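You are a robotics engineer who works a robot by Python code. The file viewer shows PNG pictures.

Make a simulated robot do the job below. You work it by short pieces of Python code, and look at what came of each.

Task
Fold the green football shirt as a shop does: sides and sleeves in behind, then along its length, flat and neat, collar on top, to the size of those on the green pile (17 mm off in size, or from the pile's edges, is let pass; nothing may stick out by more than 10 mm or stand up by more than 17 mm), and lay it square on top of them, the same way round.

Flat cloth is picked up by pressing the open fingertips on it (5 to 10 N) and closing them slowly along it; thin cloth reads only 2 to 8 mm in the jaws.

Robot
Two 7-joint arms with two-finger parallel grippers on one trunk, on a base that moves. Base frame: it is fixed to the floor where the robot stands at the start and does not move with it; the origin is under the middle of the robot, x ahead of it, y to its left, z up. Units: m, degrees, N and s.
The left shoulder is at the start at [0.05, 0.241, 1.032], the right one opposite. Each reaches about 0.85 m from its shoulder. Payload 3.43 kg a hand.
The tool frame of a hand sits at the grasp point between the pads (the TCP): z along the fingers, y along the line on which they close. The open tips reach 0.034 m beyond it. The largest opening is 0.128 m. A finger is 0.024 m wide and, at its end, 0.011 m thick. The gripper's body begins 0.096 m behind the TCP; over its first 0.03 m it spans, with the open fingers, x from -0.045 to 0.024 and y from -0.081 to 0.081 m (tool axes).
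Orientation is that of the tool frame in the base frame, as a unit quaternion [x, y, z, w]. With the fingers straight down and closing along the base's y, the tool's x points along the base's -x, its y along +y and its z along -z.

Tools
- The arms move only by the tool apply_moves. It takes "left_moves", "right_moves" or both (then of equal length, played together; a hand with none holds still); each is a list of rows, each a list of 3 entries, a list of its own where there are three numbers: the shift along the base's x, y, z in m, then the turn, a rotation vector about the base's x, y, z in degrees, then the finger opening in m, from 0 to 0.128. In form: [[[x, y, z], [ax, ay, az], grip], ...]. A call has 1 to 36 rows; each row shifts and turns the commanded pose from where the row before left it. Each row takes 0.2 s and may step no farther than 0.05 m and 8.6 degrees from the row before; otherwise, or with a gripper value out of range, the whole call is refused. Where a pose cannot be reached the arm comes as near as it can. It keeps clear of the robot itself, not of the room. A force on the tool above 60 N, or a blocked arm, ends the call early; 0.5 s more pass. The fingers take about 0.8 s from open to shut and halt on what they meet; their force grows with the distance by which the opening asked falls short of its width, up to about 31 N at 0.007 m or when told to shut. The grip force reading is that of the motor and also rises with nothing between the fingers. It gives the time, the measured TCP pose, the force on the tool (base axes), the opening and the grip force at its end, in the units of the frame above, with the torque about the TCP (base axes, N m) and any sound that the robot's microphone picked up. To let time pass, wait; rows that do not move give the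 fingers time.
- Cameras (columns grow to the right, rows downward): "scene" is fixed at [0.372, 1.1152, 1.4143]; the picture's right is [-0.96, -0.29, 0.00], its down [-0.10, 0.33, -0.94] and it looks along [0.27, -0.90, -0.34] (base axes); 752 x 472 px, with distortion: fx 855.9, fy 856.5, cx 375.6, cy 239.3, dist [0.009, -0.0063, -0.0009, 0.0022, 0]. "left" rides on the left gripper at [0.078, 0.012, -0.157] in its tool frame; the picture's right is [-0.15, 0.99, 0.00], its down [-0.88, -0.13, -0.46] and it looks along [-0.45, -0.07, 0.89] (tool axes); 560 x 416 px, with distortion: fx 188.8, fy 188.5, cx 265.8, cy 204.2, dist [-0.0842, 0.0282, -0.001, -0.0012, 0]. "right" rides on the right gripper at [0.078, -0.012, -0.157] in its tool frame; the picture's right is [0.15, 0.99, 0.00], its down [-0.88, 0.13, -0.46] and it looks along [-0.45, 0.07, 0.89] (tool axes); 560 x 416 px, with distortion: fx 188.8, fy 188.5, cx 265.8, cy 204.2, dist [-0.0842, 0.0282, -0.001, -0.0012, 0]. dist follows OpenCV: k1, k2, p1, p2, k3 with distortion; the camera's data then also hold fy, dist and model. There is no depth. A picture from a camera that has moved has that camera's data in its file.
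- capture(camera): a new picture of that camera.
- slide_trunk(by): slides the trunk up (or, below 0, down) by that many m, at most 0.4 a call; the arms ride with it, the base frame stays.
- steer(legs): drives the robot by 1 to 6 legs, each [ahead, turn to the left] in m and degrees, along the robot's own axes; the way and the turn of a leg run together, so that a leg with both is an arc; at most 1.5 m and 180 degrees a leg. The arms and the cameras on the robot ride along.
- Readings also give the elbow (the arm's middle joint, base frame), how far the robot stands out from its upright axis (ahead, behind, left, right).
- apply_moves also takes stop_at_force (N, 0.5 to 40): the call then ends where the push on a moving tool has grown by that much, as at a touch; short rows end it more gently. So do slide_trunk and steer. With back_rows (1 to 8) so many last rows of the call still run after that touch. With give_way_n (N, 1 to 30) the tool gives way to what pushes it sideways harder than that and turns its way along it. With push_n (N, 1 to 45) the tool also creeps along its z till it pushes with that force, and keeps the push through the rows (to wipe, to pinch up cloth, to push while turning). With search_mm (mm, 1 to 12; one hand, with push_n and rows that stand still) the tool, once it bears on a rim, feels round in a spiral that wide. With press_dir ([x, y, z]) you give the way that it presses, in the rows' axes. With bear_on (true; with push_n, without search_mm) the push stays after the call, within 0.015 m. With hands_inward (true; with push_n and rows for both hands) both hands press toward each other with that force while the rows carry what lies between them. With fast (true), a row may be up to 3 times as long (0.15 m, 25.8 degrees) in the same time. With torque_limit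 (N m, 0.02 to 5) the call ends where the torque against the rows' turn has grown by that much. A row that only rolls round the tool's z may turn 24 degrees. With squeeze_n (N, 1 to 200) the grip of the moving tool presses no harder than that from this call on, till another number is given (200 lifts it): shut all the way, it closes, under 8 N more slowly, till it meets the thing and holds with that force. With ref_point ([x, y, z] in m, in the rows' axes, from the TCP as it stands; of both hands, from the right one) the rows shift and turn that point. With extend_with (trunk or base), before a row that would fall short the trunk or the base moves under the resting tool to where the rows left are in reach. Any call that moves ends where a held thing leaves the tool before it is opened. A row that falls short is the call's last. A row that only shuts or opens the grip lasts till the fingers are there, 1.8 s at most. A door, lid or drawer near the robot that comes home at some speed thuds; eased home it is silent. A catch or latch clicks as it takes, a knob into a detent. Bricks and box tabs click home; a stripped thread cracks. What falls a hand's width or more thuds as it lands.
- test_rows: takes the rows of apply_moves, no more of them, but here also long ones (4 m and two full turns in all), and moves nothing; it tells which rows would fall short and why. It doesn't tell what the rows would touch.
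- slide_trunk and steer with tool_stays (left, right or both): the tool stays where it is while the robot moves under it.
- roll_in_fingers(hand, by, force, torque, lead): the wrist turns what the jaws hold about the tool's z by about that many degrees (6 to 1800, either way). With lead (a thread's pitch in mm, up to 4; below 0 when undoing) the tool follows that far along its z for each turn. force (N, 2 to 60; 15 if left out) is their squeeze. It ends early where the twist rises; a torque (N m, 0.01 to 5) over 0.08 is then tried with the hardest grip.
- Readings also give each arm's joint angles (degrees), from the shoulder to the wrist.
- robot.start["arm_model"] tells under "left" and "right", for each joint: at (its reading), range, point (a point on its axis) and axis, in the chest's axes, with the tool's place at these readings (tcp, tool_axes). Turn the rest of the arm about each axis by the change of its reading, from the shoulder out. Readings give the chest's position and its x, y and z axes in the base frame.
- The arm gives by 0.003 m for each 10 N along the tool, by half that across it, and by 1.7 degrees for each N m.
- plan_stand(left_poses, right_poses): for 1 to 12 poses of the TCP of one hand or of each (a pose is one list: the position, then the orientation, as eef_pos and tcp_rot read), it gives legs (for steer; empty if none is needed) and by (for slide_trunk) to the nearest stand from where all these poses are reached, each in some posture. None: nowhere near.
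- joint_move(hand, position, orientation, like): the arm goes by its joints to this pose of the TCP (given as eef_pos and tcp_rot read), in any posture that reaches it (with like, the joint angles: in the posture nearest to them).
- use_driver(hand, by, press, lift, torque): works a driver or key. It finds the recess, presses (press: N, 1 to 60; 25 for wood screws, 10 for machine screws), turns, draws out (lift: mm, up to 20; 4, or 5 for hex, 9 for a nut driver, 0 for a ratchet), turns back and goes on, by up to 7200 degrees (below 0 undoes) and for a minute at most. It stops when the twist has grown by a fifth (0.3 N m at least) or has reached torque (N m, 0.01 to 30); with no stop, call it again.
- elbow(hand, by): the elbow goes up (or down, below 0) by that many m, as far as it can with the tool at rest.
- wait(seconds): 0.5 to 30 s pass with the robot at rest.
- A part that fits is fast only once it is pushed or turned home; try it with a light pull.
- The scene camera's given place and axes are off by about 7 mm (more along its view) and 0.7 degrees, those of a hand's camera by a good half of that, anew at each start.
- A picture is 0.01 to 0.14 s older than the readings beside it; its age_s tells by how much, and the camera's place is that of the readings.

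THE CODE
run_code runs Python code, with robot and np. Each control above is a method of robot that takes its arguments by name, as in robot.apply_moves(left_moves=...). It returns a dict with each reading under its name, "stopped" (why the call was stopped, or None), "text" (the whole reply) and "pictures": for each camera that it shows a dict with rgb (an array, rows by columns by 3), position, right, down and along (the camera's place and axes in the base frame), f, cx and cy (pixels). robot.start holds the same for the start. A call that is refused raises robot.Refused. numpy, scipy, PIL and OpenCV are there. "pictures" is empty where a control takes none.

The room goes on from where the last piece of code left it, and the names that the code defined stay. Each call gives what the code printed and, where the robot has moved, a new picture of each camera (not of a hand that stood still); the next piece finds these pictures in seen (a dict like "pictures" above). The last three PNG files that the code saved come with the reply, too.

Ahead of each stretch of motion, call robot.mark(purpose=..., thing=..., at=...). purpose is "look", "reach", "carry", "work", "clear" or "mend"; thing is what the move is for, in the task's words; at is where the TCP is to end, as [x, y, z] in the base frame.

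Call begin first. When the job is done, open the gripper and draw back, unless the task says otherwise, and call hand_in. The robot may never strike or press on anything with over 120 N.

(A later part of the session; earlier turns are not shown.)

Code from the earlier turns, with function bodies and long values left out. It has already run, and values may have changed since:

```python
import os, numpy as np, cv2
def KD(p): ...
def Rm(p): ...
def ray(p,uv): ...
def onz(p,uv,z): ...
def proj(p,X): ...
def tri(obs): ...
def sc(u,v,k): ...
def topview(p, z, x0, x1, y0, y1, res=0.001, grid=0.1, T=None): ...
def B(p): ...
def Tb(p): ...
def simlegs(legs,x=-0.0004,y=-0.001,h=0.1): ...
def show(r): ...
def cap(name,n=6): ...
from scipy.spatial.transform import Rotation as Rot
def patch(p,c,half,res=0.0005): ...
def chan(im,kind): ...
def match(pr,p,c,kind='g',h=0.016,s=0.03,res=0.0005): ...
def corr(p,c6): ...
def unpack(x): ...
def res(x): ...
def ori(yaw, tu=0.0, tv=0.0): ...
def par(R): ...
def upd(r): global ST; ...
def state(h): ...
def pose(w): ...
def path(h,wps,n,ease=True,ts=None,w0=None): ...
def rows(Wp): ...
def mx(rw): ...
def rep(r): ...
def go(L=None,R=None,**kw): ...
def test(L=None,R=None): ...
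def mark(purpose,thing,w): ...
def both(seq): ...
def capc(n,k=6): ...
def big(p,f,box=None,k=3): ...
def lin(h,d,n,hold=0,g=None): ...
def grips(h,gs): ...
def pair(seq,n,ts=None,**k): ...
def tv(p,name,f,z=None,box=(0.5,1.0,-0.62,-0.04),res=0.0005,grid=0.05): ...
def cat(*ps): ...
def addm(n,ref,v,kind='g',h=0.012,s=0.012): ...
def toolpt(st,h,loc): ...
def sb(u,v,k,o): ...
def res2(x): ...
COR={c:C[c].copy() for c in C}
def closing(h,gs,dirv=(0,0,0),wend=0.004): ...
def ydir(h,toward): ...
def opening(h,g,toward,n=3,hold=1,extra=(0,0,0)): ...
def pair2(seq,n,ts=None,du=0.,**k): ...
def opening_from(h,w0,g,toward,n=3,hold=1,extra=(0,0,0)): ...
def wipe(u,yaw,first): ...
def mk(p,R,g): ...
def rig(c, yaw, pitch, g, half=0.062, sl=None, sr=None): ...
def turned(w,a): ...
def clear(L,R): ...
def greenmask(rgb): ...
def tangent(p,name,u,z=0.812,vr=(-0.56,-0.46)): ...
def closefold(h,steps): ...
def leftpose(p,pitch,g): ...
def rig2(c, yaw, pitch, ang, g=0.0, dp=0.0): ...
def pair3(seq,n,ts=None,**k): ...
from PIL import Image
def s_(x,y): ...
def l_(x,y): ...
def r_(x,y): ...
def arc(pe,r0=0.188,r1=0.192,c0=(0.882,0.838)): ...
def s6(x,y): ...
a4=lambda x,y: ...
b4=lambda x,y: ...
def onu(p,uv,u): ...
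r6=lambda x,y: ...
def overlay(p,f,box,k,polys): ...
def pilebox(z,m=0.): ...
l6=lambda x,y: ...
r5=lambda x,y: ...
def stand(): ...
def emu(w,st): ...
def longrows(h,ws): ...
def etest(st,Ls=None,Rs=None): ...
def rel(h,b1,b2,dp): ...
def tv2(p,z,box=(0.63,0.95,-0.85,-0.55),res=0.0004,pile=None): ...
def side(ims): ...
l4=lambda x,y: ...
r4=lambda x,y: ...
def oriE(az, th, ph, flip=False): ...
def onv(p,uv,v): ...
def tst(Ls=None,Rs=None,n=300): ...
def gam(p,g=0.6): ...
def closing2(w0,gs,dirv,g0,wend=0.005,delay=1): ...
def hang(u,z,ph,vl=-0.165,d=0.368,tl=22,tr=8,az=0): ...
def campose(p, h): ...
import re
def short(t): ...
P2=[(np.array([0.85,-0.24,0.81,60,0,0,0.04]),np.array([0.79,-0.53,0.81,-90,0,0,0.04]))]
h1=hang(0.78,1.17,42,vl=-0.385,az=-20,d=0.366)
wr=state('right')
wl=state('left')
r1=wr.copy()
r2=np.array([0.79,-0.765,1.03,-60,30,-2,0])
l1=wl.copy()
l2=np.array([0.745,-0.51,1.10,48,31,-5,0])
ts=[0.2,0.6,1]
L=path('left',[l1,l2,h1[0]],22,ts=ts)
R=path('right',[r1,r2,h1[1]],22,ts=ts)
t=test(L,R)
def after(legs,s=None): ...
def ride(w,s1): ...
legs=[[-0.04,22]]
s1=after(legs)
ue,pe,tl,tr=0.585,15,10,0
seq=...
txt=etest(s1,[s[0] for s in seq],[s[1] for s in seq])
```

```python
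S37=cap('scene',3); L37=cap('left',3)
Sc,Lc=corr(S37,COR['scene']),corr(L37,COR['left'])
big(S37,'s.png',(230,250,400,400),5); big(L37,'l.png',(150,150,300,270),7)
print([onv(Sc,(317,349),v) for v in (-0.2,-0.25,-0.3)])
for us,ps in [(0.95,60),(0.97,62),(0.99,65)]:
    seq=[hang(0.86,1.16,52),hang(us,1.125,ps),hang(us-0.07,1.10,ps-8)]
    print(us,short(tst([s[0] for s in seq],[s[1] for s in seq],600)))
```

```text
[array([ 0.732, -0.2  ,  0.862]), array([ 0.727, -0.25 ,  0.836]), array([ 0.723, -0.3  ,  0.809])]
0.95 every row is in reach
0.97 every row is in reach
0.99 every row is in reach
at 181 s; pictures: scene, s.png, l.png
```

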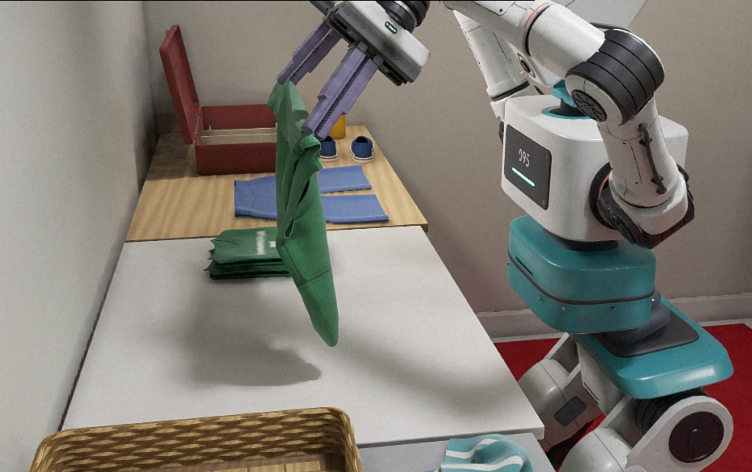

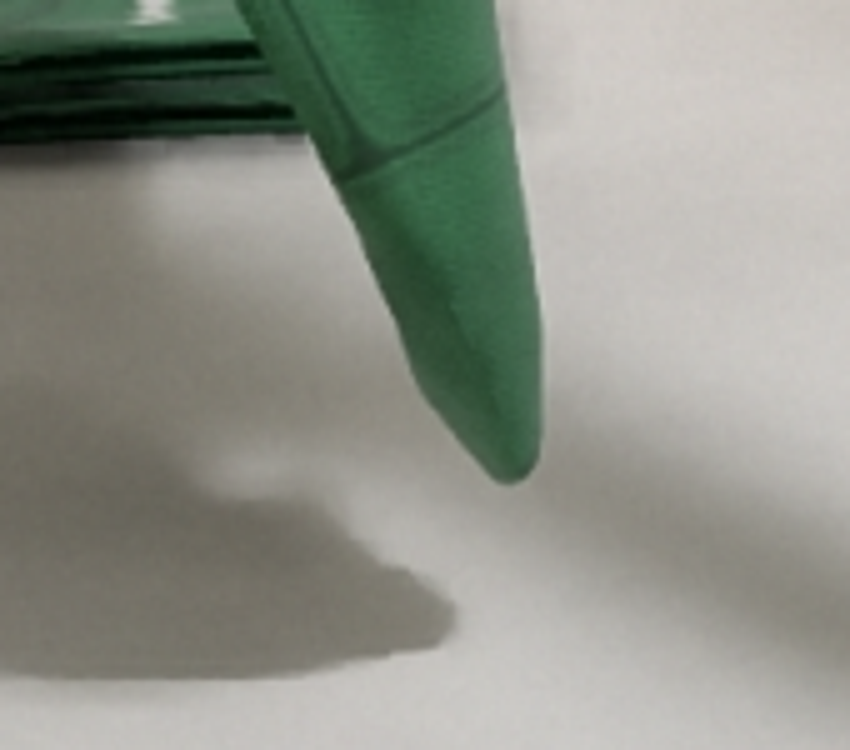

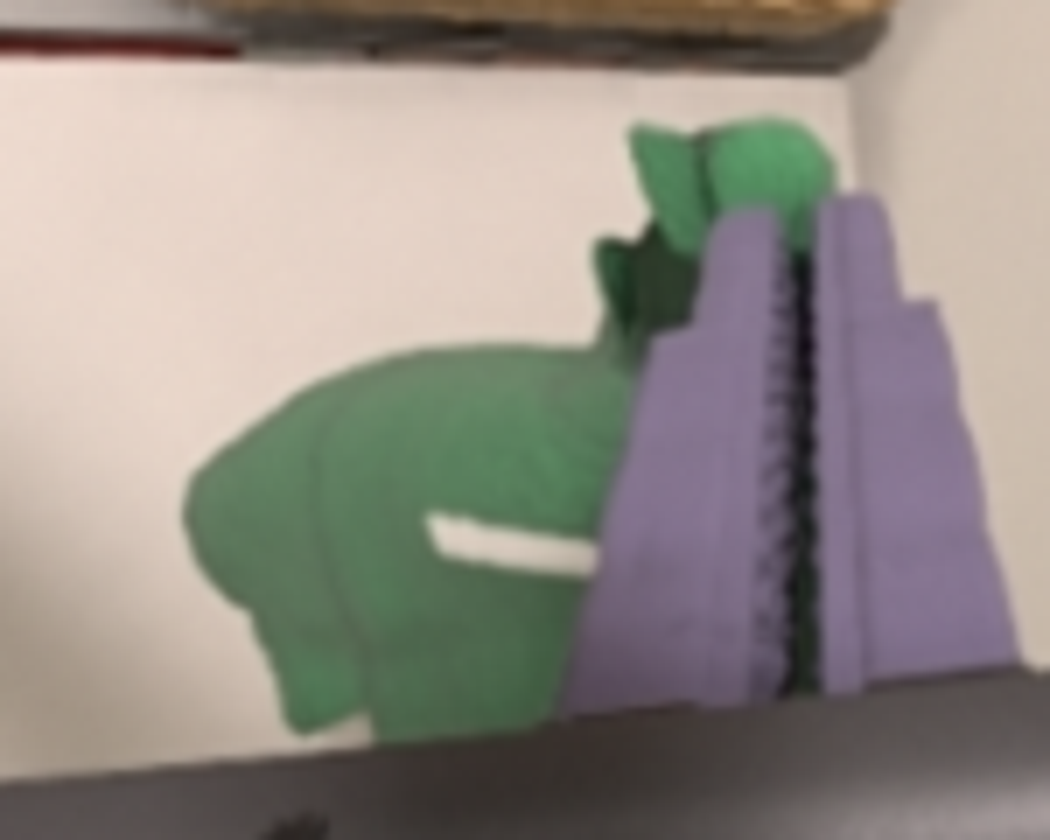

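```python
pts=[(0.86,1.165,52,22,8),(0.965,1.142,61,22,8),(0.92,1.115,55,22,8),(0.84,1.08,46,21,7),(0.76,1.02,37,18,5),(0.69,0.955,28,15,3),(0.635,0.885,20,12,1),(0.59,0.825,16,10,0)]
seq=[hang(u,z,p_,tl=a,tr=b,vl=-0.168,d=0.368) for u,z,p_,a,b in pts]
ts=np.cumsum([0.13,0.15,0.10,0.10,0.11,0.10,0.10,0.10])
L=path('left',[s[0] for s in seq],34,ts=ts); R=path('right',[s[1] for s in seq],34,ts=ts)
t=test(L,R); print(mx(rows(L)),mx(rows(R)))
if 'every row' in t['text']:
    mark('mend','green football shirt',R[-1])
    r=go(L,R)
    S38=cap('scene',4); L38=cap('left',4); R38=cap('right',4)
    Sc,Lc,Rc=corr(S38,COR['scene']),corr(L38,COR['left']),corr(R38,COR['right'])
    big(S38,'s.png',(160,240,480,440),4); tv(S38,'scene','t.png',box=(0.5,1.0,-0.66,-0.04),res=0.0006)
```

```text
every row is in reach
(np.float64(0.0271), np.float64(2.73)) (np.float64(0.026), np.float64(2.71))
stopped None t 188.7 base [0.3891, -0.3263, 27.4] chest z 1.0322
  left [ 0.5893 -0.1682  0.8253] [91.5 15.5  9.9] F [-0.2 -0.4 -1.4] w 0.0044 gf 4.6 q [123.4, 63.0, -115.1, 135.6, 85.7, -86.5, -20.3] elb [0.38 0.05 1.11]
  right [ 0.5892 -0.5363  0.8251] [-90.   16.1  -0.1] F [-0.2  0.4  1.5] w 0.0031 gf 30.8 q [156.4, 3.5, -141.2, 128.8, -55.3, 32.9, 172.7] elb [ 0.41 -0.7   1.31]
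  >> ["left joints allow a turn about the tool's z of: [150.0, -190.0]", "right joints allow a turn about the tool's z of: [10.0, -360.0]"]
at 189 s; pictures: scene, right, left, s.png, t.png
```

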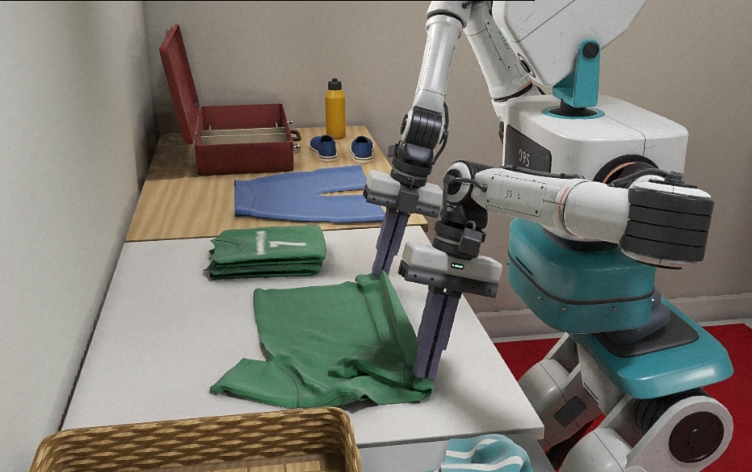

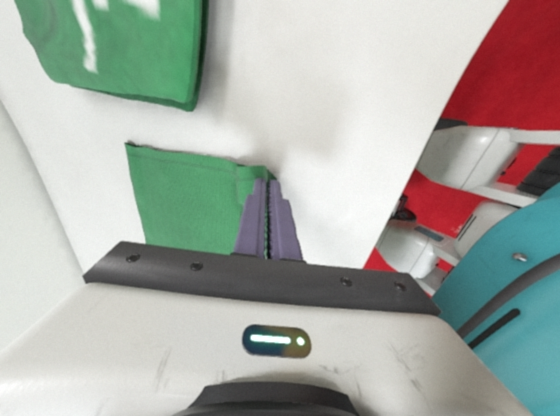

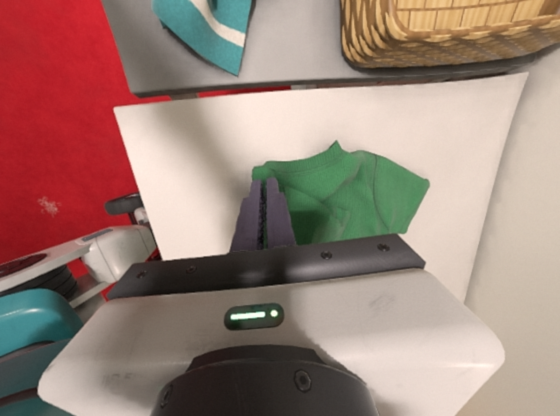

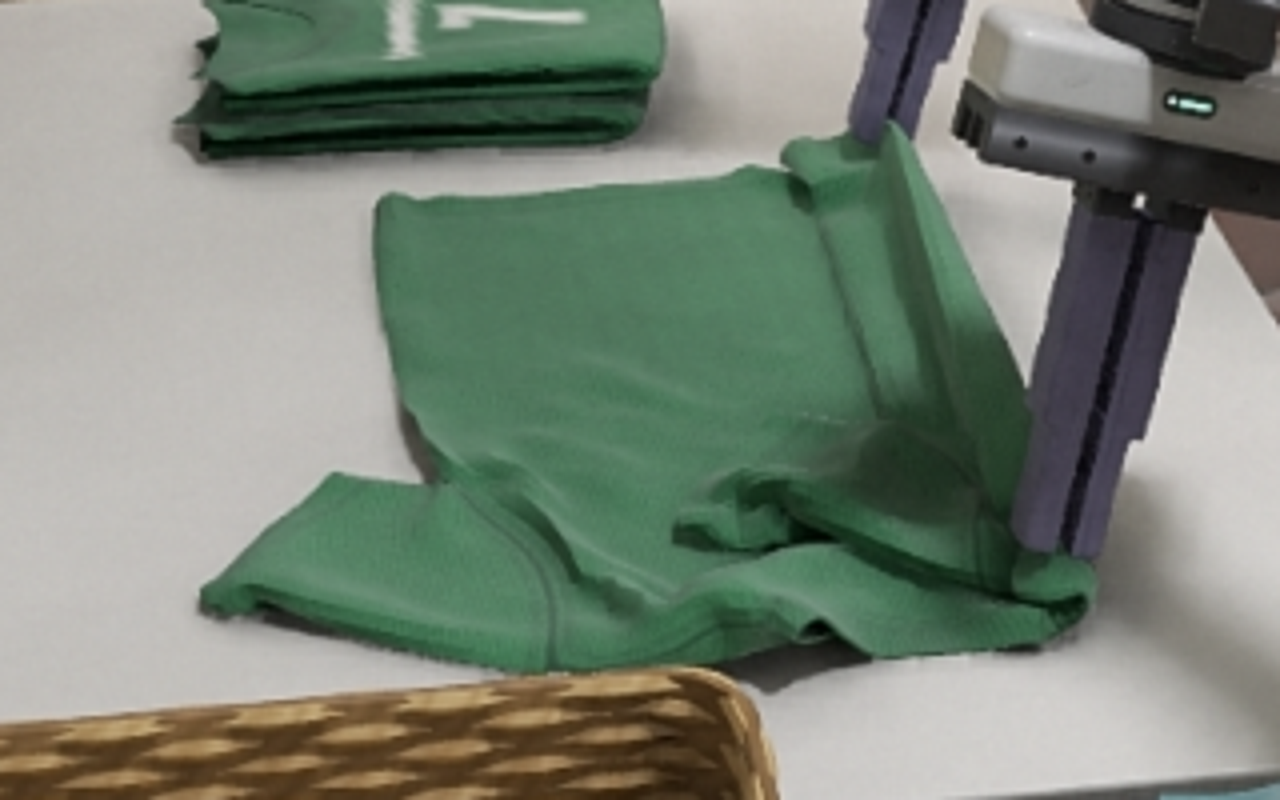

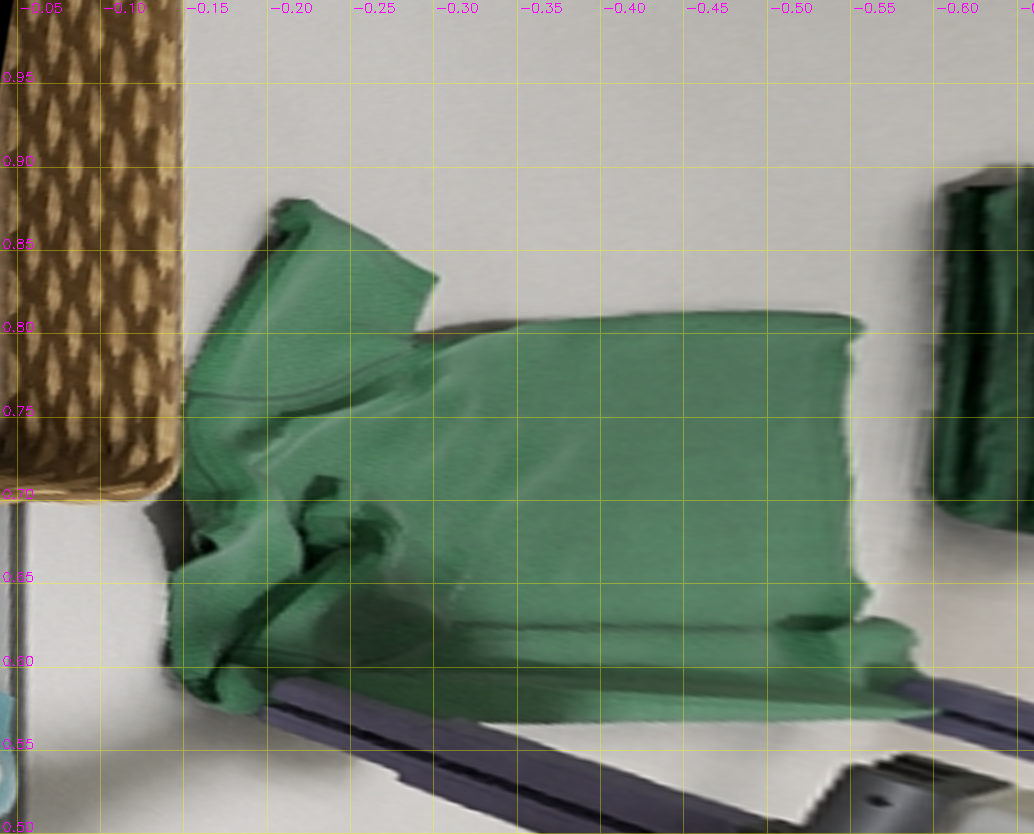

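```python
big(gam(L38,0.8),'l.png',(235,125,445,255),6); big(gam(S38,0.8),'s.png',(280,335,445,415),8); big(R38,'r.png',(110,125,300,260),5)
```

```text
at 189 s; pictures: l.png, s.png, r.png
```

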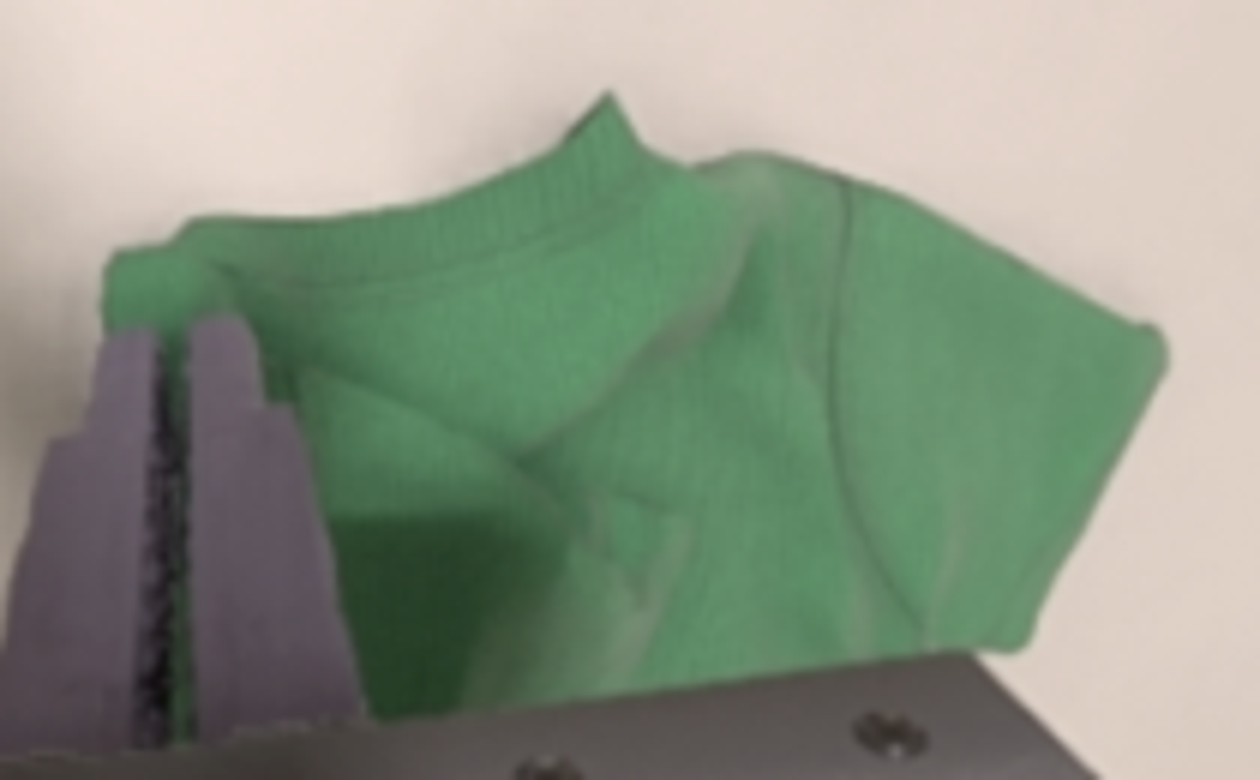

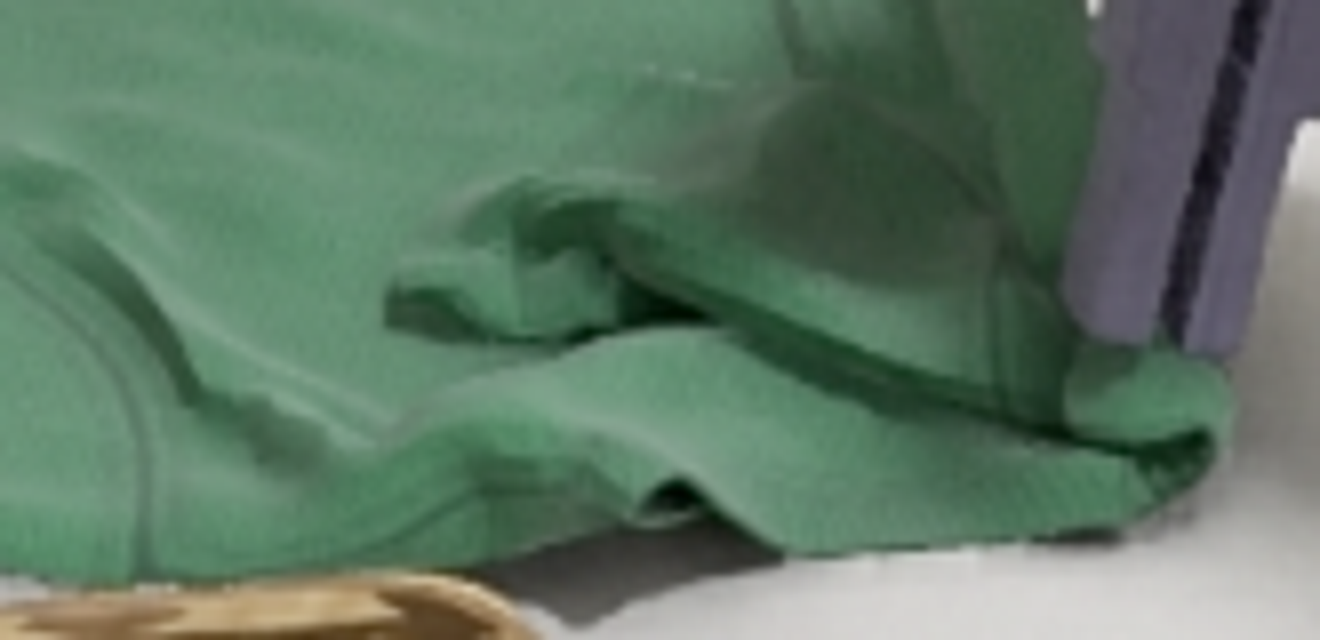

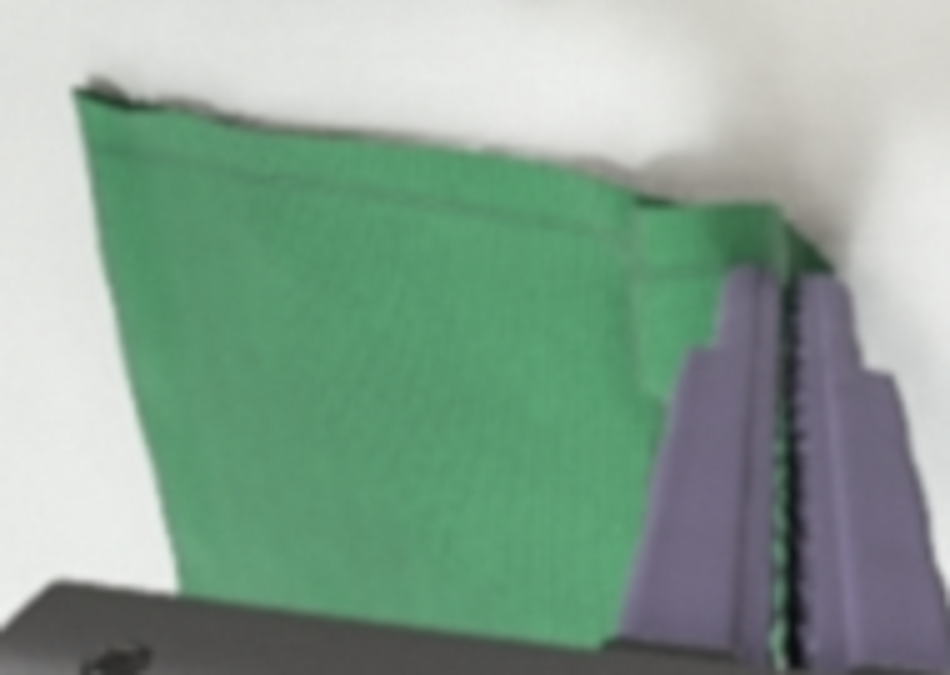

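```python
def relwipe(h,yaw,v,tv0):
    w=state(h)
    a=np.array([0.583,v,0.816,yaw,8,tv0*0.6,0]); 
    b=a.copy(); b[6]=0.036; b[0]-=0.014; b[4]=0; b[5]=tv0*0.2; b[2]=0.811
    c=b.copy(); c[0]-=0.012; c[2]=0.8085; c[4]=-4; c[5]=0
    d=c.copy(); d[0]-=0.022; d[2]=0.8085; d[4]=-6
    P=path(h,[a],3); a2=a.copy(); a2[6]=0.036
    O=np.array([a,a2*0.67+b*0.33,a2*0.33+b*0.67,b,b]); 
    return cat(P,O,path(h,[c,d],6,w0=b))
L=relwipe('left',90,-0.168,10); R=relwipe('right',-88,-0.536,0)
t=test(L,R); print(mx(rows(L)),mx(rows(R))); print(np.round(R,3))
```

```text
every row is in reach
(np.float64(0.0086), np.float64(4.42)) (np.float64(0.0085), np.float64(4.29))
[[  0.589  -0.536   0.825 -90.047  16.141  -0.129   0.   ]
 [  0.588  -0.536   0.823 -89.546  14.15   -0.097   0.   ]
 [  0.585  -0.536   0.818 -88.499   9.985  -0.031   0.   ]
 [  0.583  -0.536   0.816 -88.      8.      0.      0.   ]
 [  0.578  -0.536   0.814 -88.      5.36    0.      0.036]
 [  0.574  -0.536   0.813 -88.      2.64    0.      0.036]
 [  0.569  -0.536   0.811 -88.      0.      0.      0.036]
 [  0.569  -0.536   0.811 -88.      0.      0.      0.036]
 [  0.567  -0.536   0.81  -88.     -0.759   0.      0.036]
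 [  0.562  -0.536   0.809 -88.     -2.796   0.      0.036]
 [  0.554  -0.536   0.808 -88.     -4.489   0.      0.036]
 [  0.545  -0.536   0.808 -88.     -5.574   0.      0.036]
 [  0.537  -0.536   0.808 -88.     -5.971   0.      0.036]
 [  0.535  -0.536   0.808 -88.     -6.      0.      0.036]]
at 189 s; pictures: scene
```

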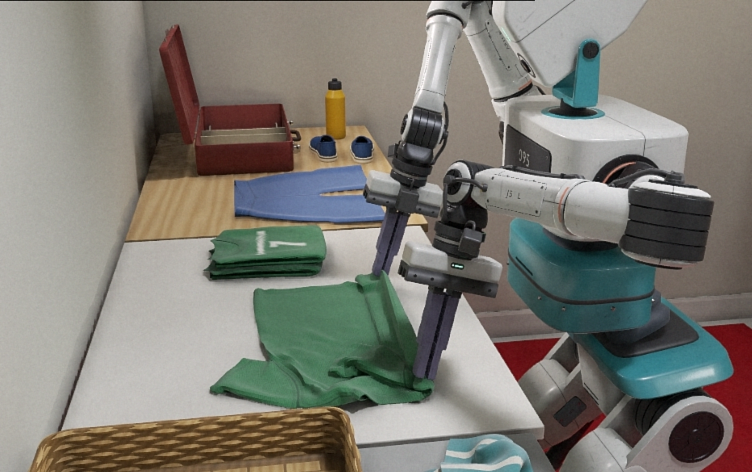

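```python
R[6:,2]+=0.0015
eL=np.array([0.60,-0.20,0.885,90,0,0,0.036]); eR=np.array([0.60,-0.536,0.885,-85,0,0,0.036])
uL=L[-1].copy(); uL[2]+=0.03; uR=R[-1].copy(); uR[2]+=0.03
L2_=cat(L,path('left',[uL,eL],7,w0=L[-1])); R2_=cat(R,path('right',[uR,eR],7,w0=R[-1]))
t=test(L2_,R2_)
if 'every row' in t['text']:
    mark('mend','green football shirt',R2_[-1])
    r=go(L2_,R2_)
    S39=cap('scene',4); L39=cap('left',4); R39=cap('right',4)
    Sc,Lc,Rc=corr(S39,COR['scene']),corr(L39,COR['left']),corr(R39,COR['right'])
    big(S39,'s.png',(180,260,480,430),4); tv(S39,'scene','t.png',box=(0.5,0.95,-0.66,-0.04),res=0.0006); big(gam(L39,0.8),'l.png',(200,100,440,260),5)
```

```text
every row is in reach
stopped None t 193.3 base [0.3891, -0.3262, 27.4] chest z 1.0329
  left [ 0.6004 -0.1995  0.8848] [89.8  0.4 -0. ] F [-1.2 -0.6  1.1] w 0.0364 gf 0.1 q [125.4, 55.6, -109.4, 114.0, 111.6, -91.6, -36.8] elb [0.4  0.03 1.14]
  right [ 0.6012 -0.5356  0.8851] [-85.2  -0.3  -0.1] F [-0.5  0.2 -0.6] w 0.0361 gf 0.2 q [145.4, 16.2, -132.0, 107.8, -39.6, 64.1, 145.4] elb [ 0.46 -0.77  1.27]
  >> ["left joints allow a turn about the tool's z of: [140.0, -220.0]", "right joints allow a turn about the tool's z of: [40.0, -340.0]"]
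at 193 s; pictures: scene, right, left, s.png, t.png, l.png
```

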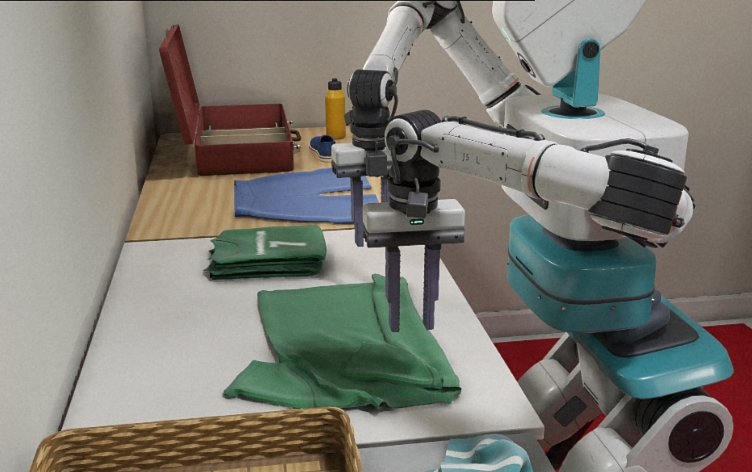

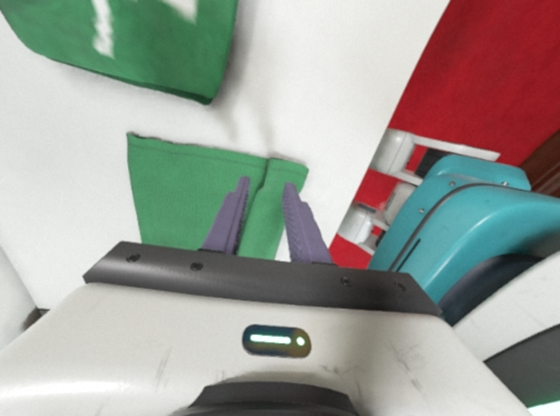

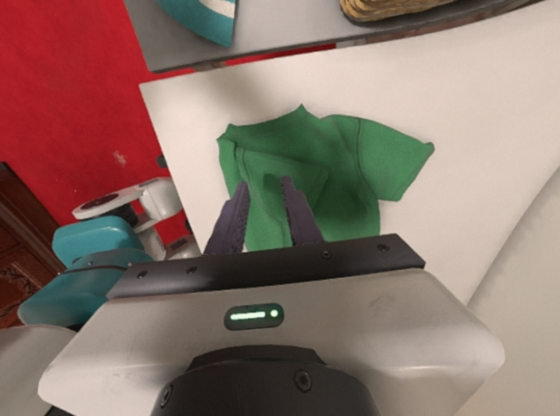

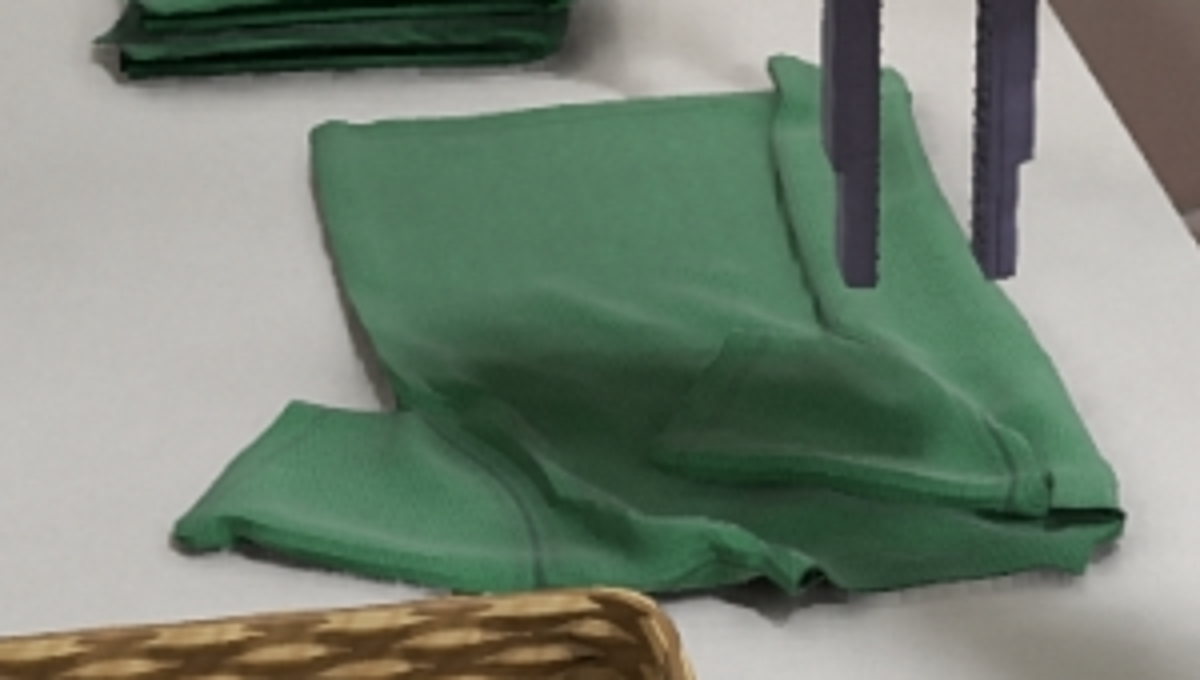

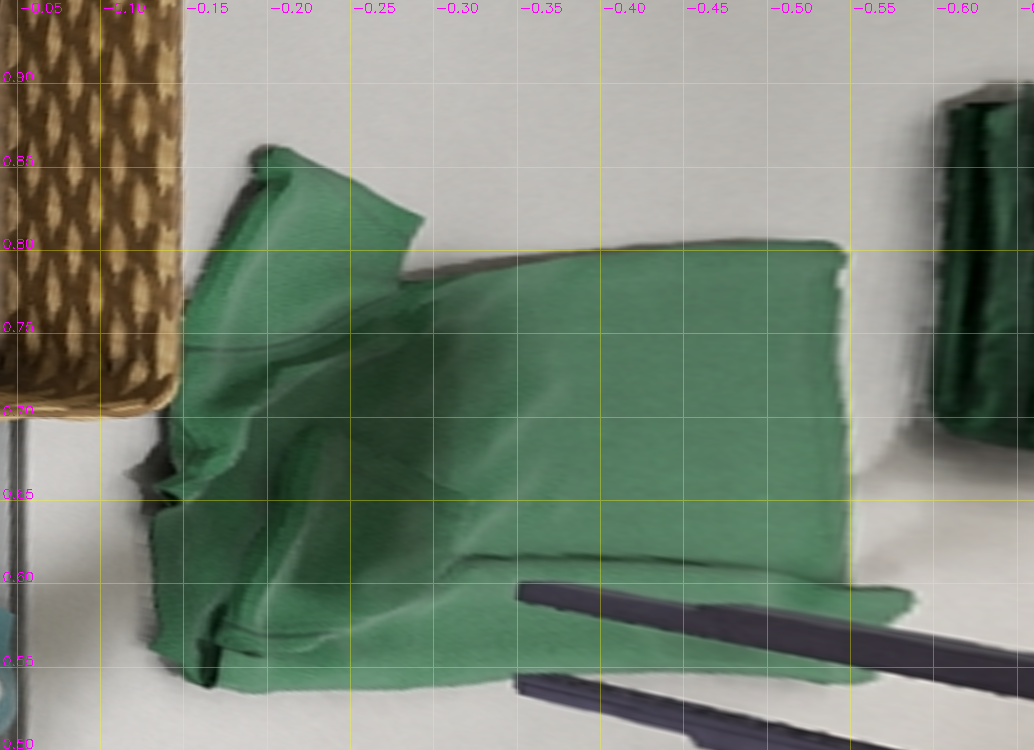

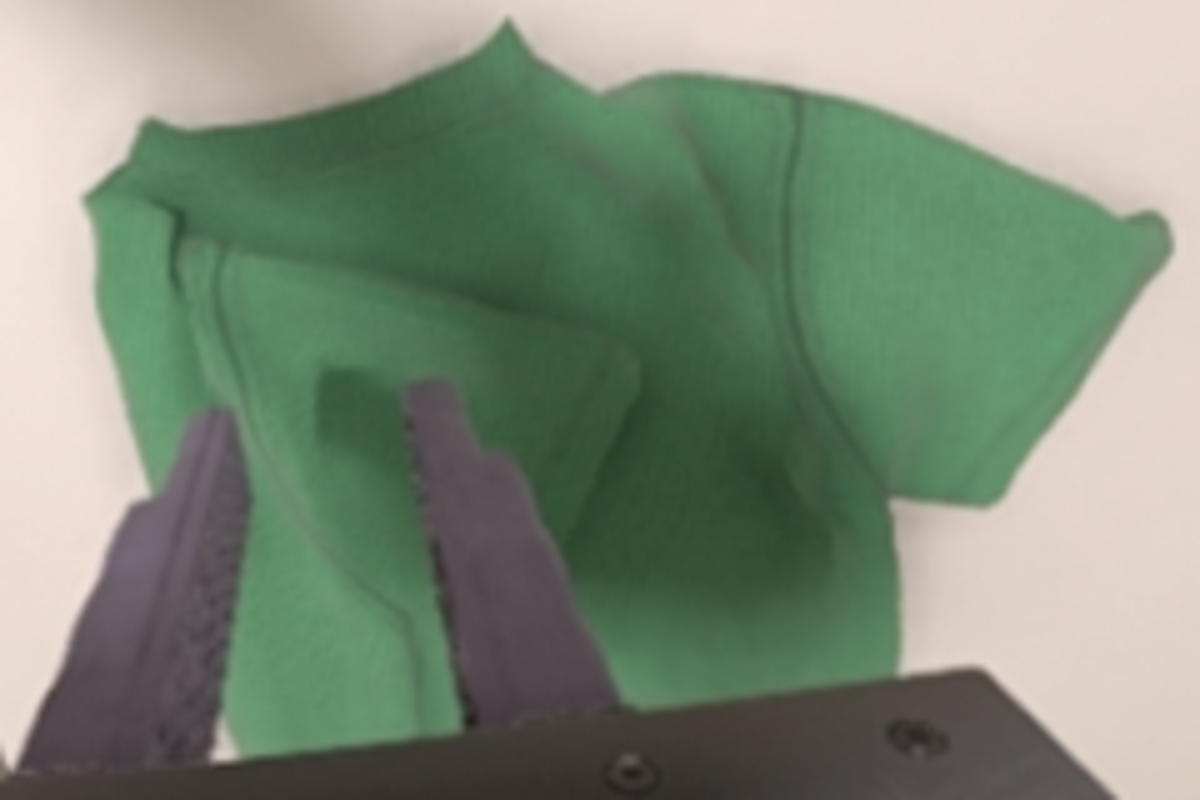

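```python
def tv3(p,z,box,res=0.0004,g=0.8):
    return Image.fromarray(topview(gam(p,g),z,*box,res=res,grid=0.02,T=B))
side([tv3(Lc,0.805,(0.50,0.90,-0.36,-0.08)),tv3(Rc,0.804,(0.50,0.90,-0.60,-0.38))]).save('t.png')
big(gam(S39,0.8),'s.png',(330,355,480,425),8); big(gam(R39,0.8),'r.png',(220,140,330,230),9)
print(Tb(Lc['position']),Tb(Rc['position']))
sx=lambda x,y: np.array([180+x/4-.375,260+y/4-.375]); lx=lambda x,y: np.array([200+x/5-.4,100+y/5-.4])
for nm,obs in [('neck far',[(Sc,sx(797,592)),(Lc,lx(508,18))]),('neck near',[(Sc,sx(1085,573)),(Lc,lx(148,118))]),('corner',[(Sc,sx(1124,515)),(Lc,lx(84,198))]),('pleat',[(Sc,sx(1048,500)),(Lc,lx(180,215))]),('sleeve tip',[(Sc,sx(175,535)),(Lc,lx(1168,235))]),('sleeve low',[(Sc,sx(295,402)),(Lc,lx(995,505))]),('armpit',[(Sc,sx(397,412)),(Lc,lx(890,497))])]:
    X,e=tri(obs); print(nm,np.round(Tb(X),4),e)
```

```text
[ 0.6112 -0.1189  1.0814] [ 0.6173 -0.6114  1.0748]
neck far [ 0.6595 -0.1188  0.8121] [array([-0., -0.]), array([-0., -0.])]
neck near [ 0.5606 -0.1291  0.8031] [array([-0.4,  0.1]), array([-0.4,  0. ])]
corner [ 0.5418 -0.1462  0.8139] [array([ 0.5, -0.1]), array([ 0.5, -0. ])]
pleat [ 0.5669 -0.1543  0.8173] [array([ 0.2, -0. ]), array([ 0.2, -0. ])]
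sleeve tip [ 0.8608 -0.2036  0.8023] [array([0.6, 0.6]), array([0.9, 0.3])]
sleeve low [ 0.8181 -0.2883  0.805 ] [array([0.2, 0.2]), array([0.2, 0.1])]
armpit [ 0.7816 -0.2809  0.8019] [array([0., 0.]), array([0., 0.])]
at 193 s; pictures: t.png, s.png, r.png
```

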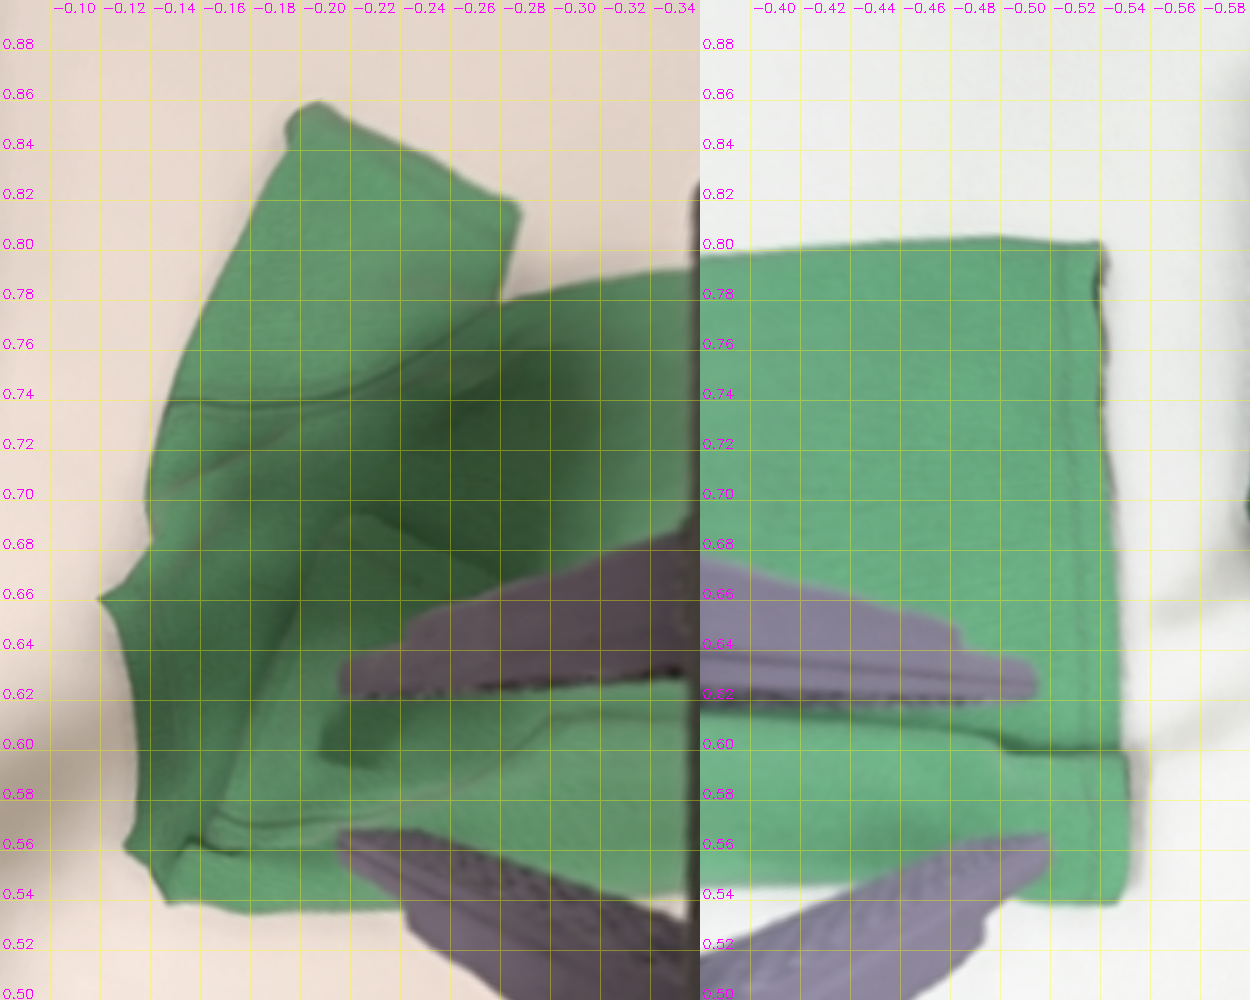

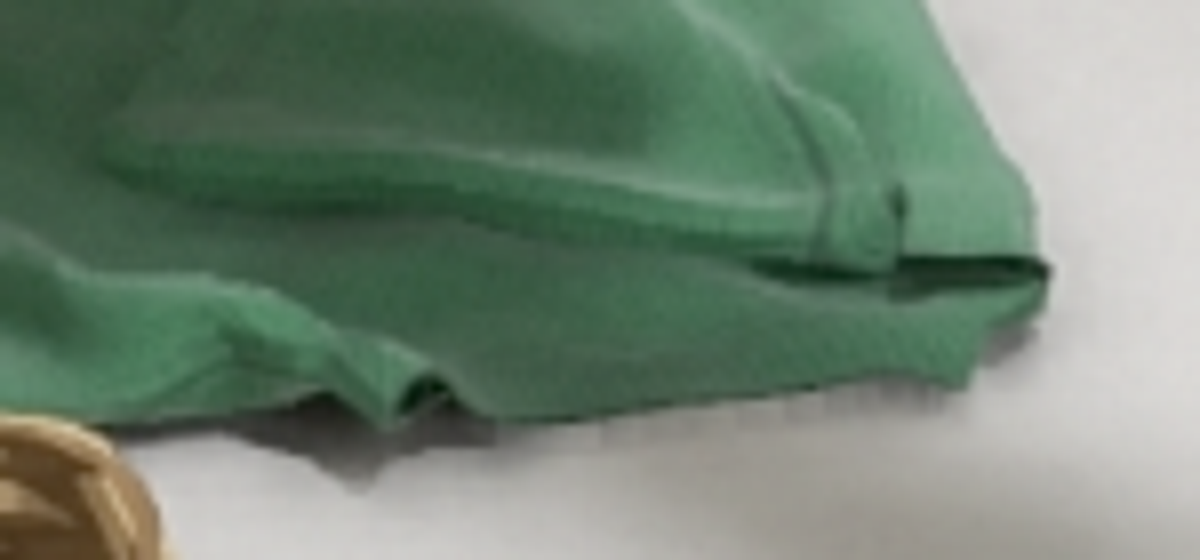

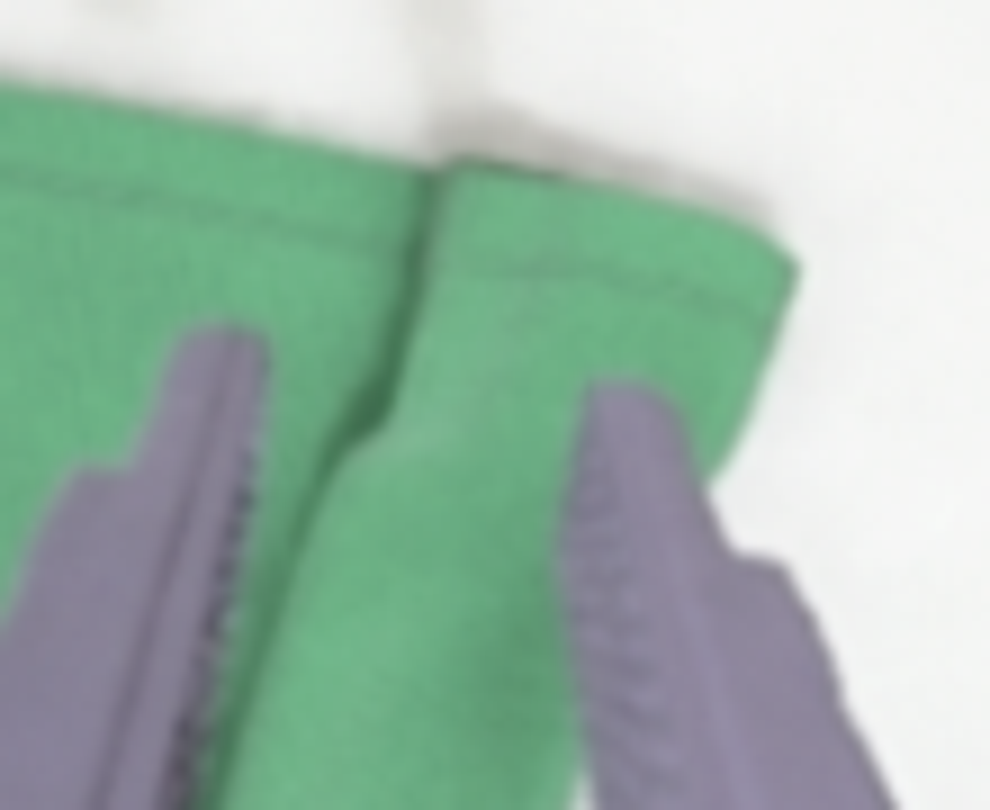

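```python
g=0.036
s0=np.array([0.563,-0.169,0.835,90,-7,0,g]); s1=np.array([0.560,-0.169,0.8150,90,-8,0,g]); s2=np.array([0.522,-0.169,0.8135,90,-8,0,g])
s3=np.array([0.535,-0.162,0.842,90,-4,0,g]); s4=np.array([0.615,-0.146,0.835,90,6,0,g]); s5=np.array([0.637,-0.144,0.8085,90,8,0,g]); s6=np.array([0.70,-0.152,0.8075,88,8,0,g]); s7=np.array([0.775,-0.182,0.8078,80,8,0,g]); s8=np.array([0.80,-0.215,0.87,66,4,0,0.04])
L=cat(path('left',[s0,s1],5),path('left',[s2],5,w0=s1),path('left',[s3,s4,s5],7,w0=s2),path('left',[s6,s7,s8],14,w0=s5,ts=[0.33,0.72,1]))
preH=np.array([0.785,-0.522,0.86,-88,0,0,0.04])
n=len(L)-1
R=path('right',[preH],n)
t=test(L,R); print(n,mx(rows(L)),mx(rows(R)))
if 'every row' in t['text']:
    mark('mend','green football shirt',L[-1])
    r=go(L,R)
    S40=cap('scene',4); L40=cap('left',4); R40=cap('right',4)
    Sc,Lc,Rc=corr(S40,COR['scene']),corr(L40,COR['left']),corr(R40,COR['right'])
    big(S40,'s.png',(180,260,480,430),4); tv(S40,'scene','t.png',box=(0.5,0.95,-0.66,-0.04),res=0.0006)
    side([tv3(Lc,0.805,(0.50,0.90,-0.36,-0.08)),tv3(Rc,0.804,(0.50,0.90,-0.60,-0.38))]).save('t2.png')
```

```text
every row is in reach
31 (np.float64(0.0342), np.float64(4.77)) (np.float64(0.0065), np.float64(0.1))
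stopped None t 200.0 base [0.3891, -0.3262, 27.4] chest z 1.0326
  left [ 0.7994 -0.215   0.8701] [66.1  3.7  0. ] F [-1.4  0.6 -0.4] w 0.0395 gf 0.0 q [110.0, 28.9, -106.5, 63.9, 106.6, -88.8, -83.2] elb [ 0.52 -0.08  1.12]
  right [ 0.7842 -0.5219  0.8592] [-87.6   0.    0.2] F [-0.3 -0.6  0.3] w 0.0393 gf 0.1 q [117.7, 6.0, -126.0, 58.2, -48.9, 80.3, 129.2] elb [ 0.55 -0.71  1.17]
  >> ["left joints allow a turn about the tool's z of: [90.0, -260.0]", "right joints allow a turn about the tool's z of: [50.0, -310.0]"]
at 200 s; pictures: scene, right, left, s.png, t.png, t2.png
```

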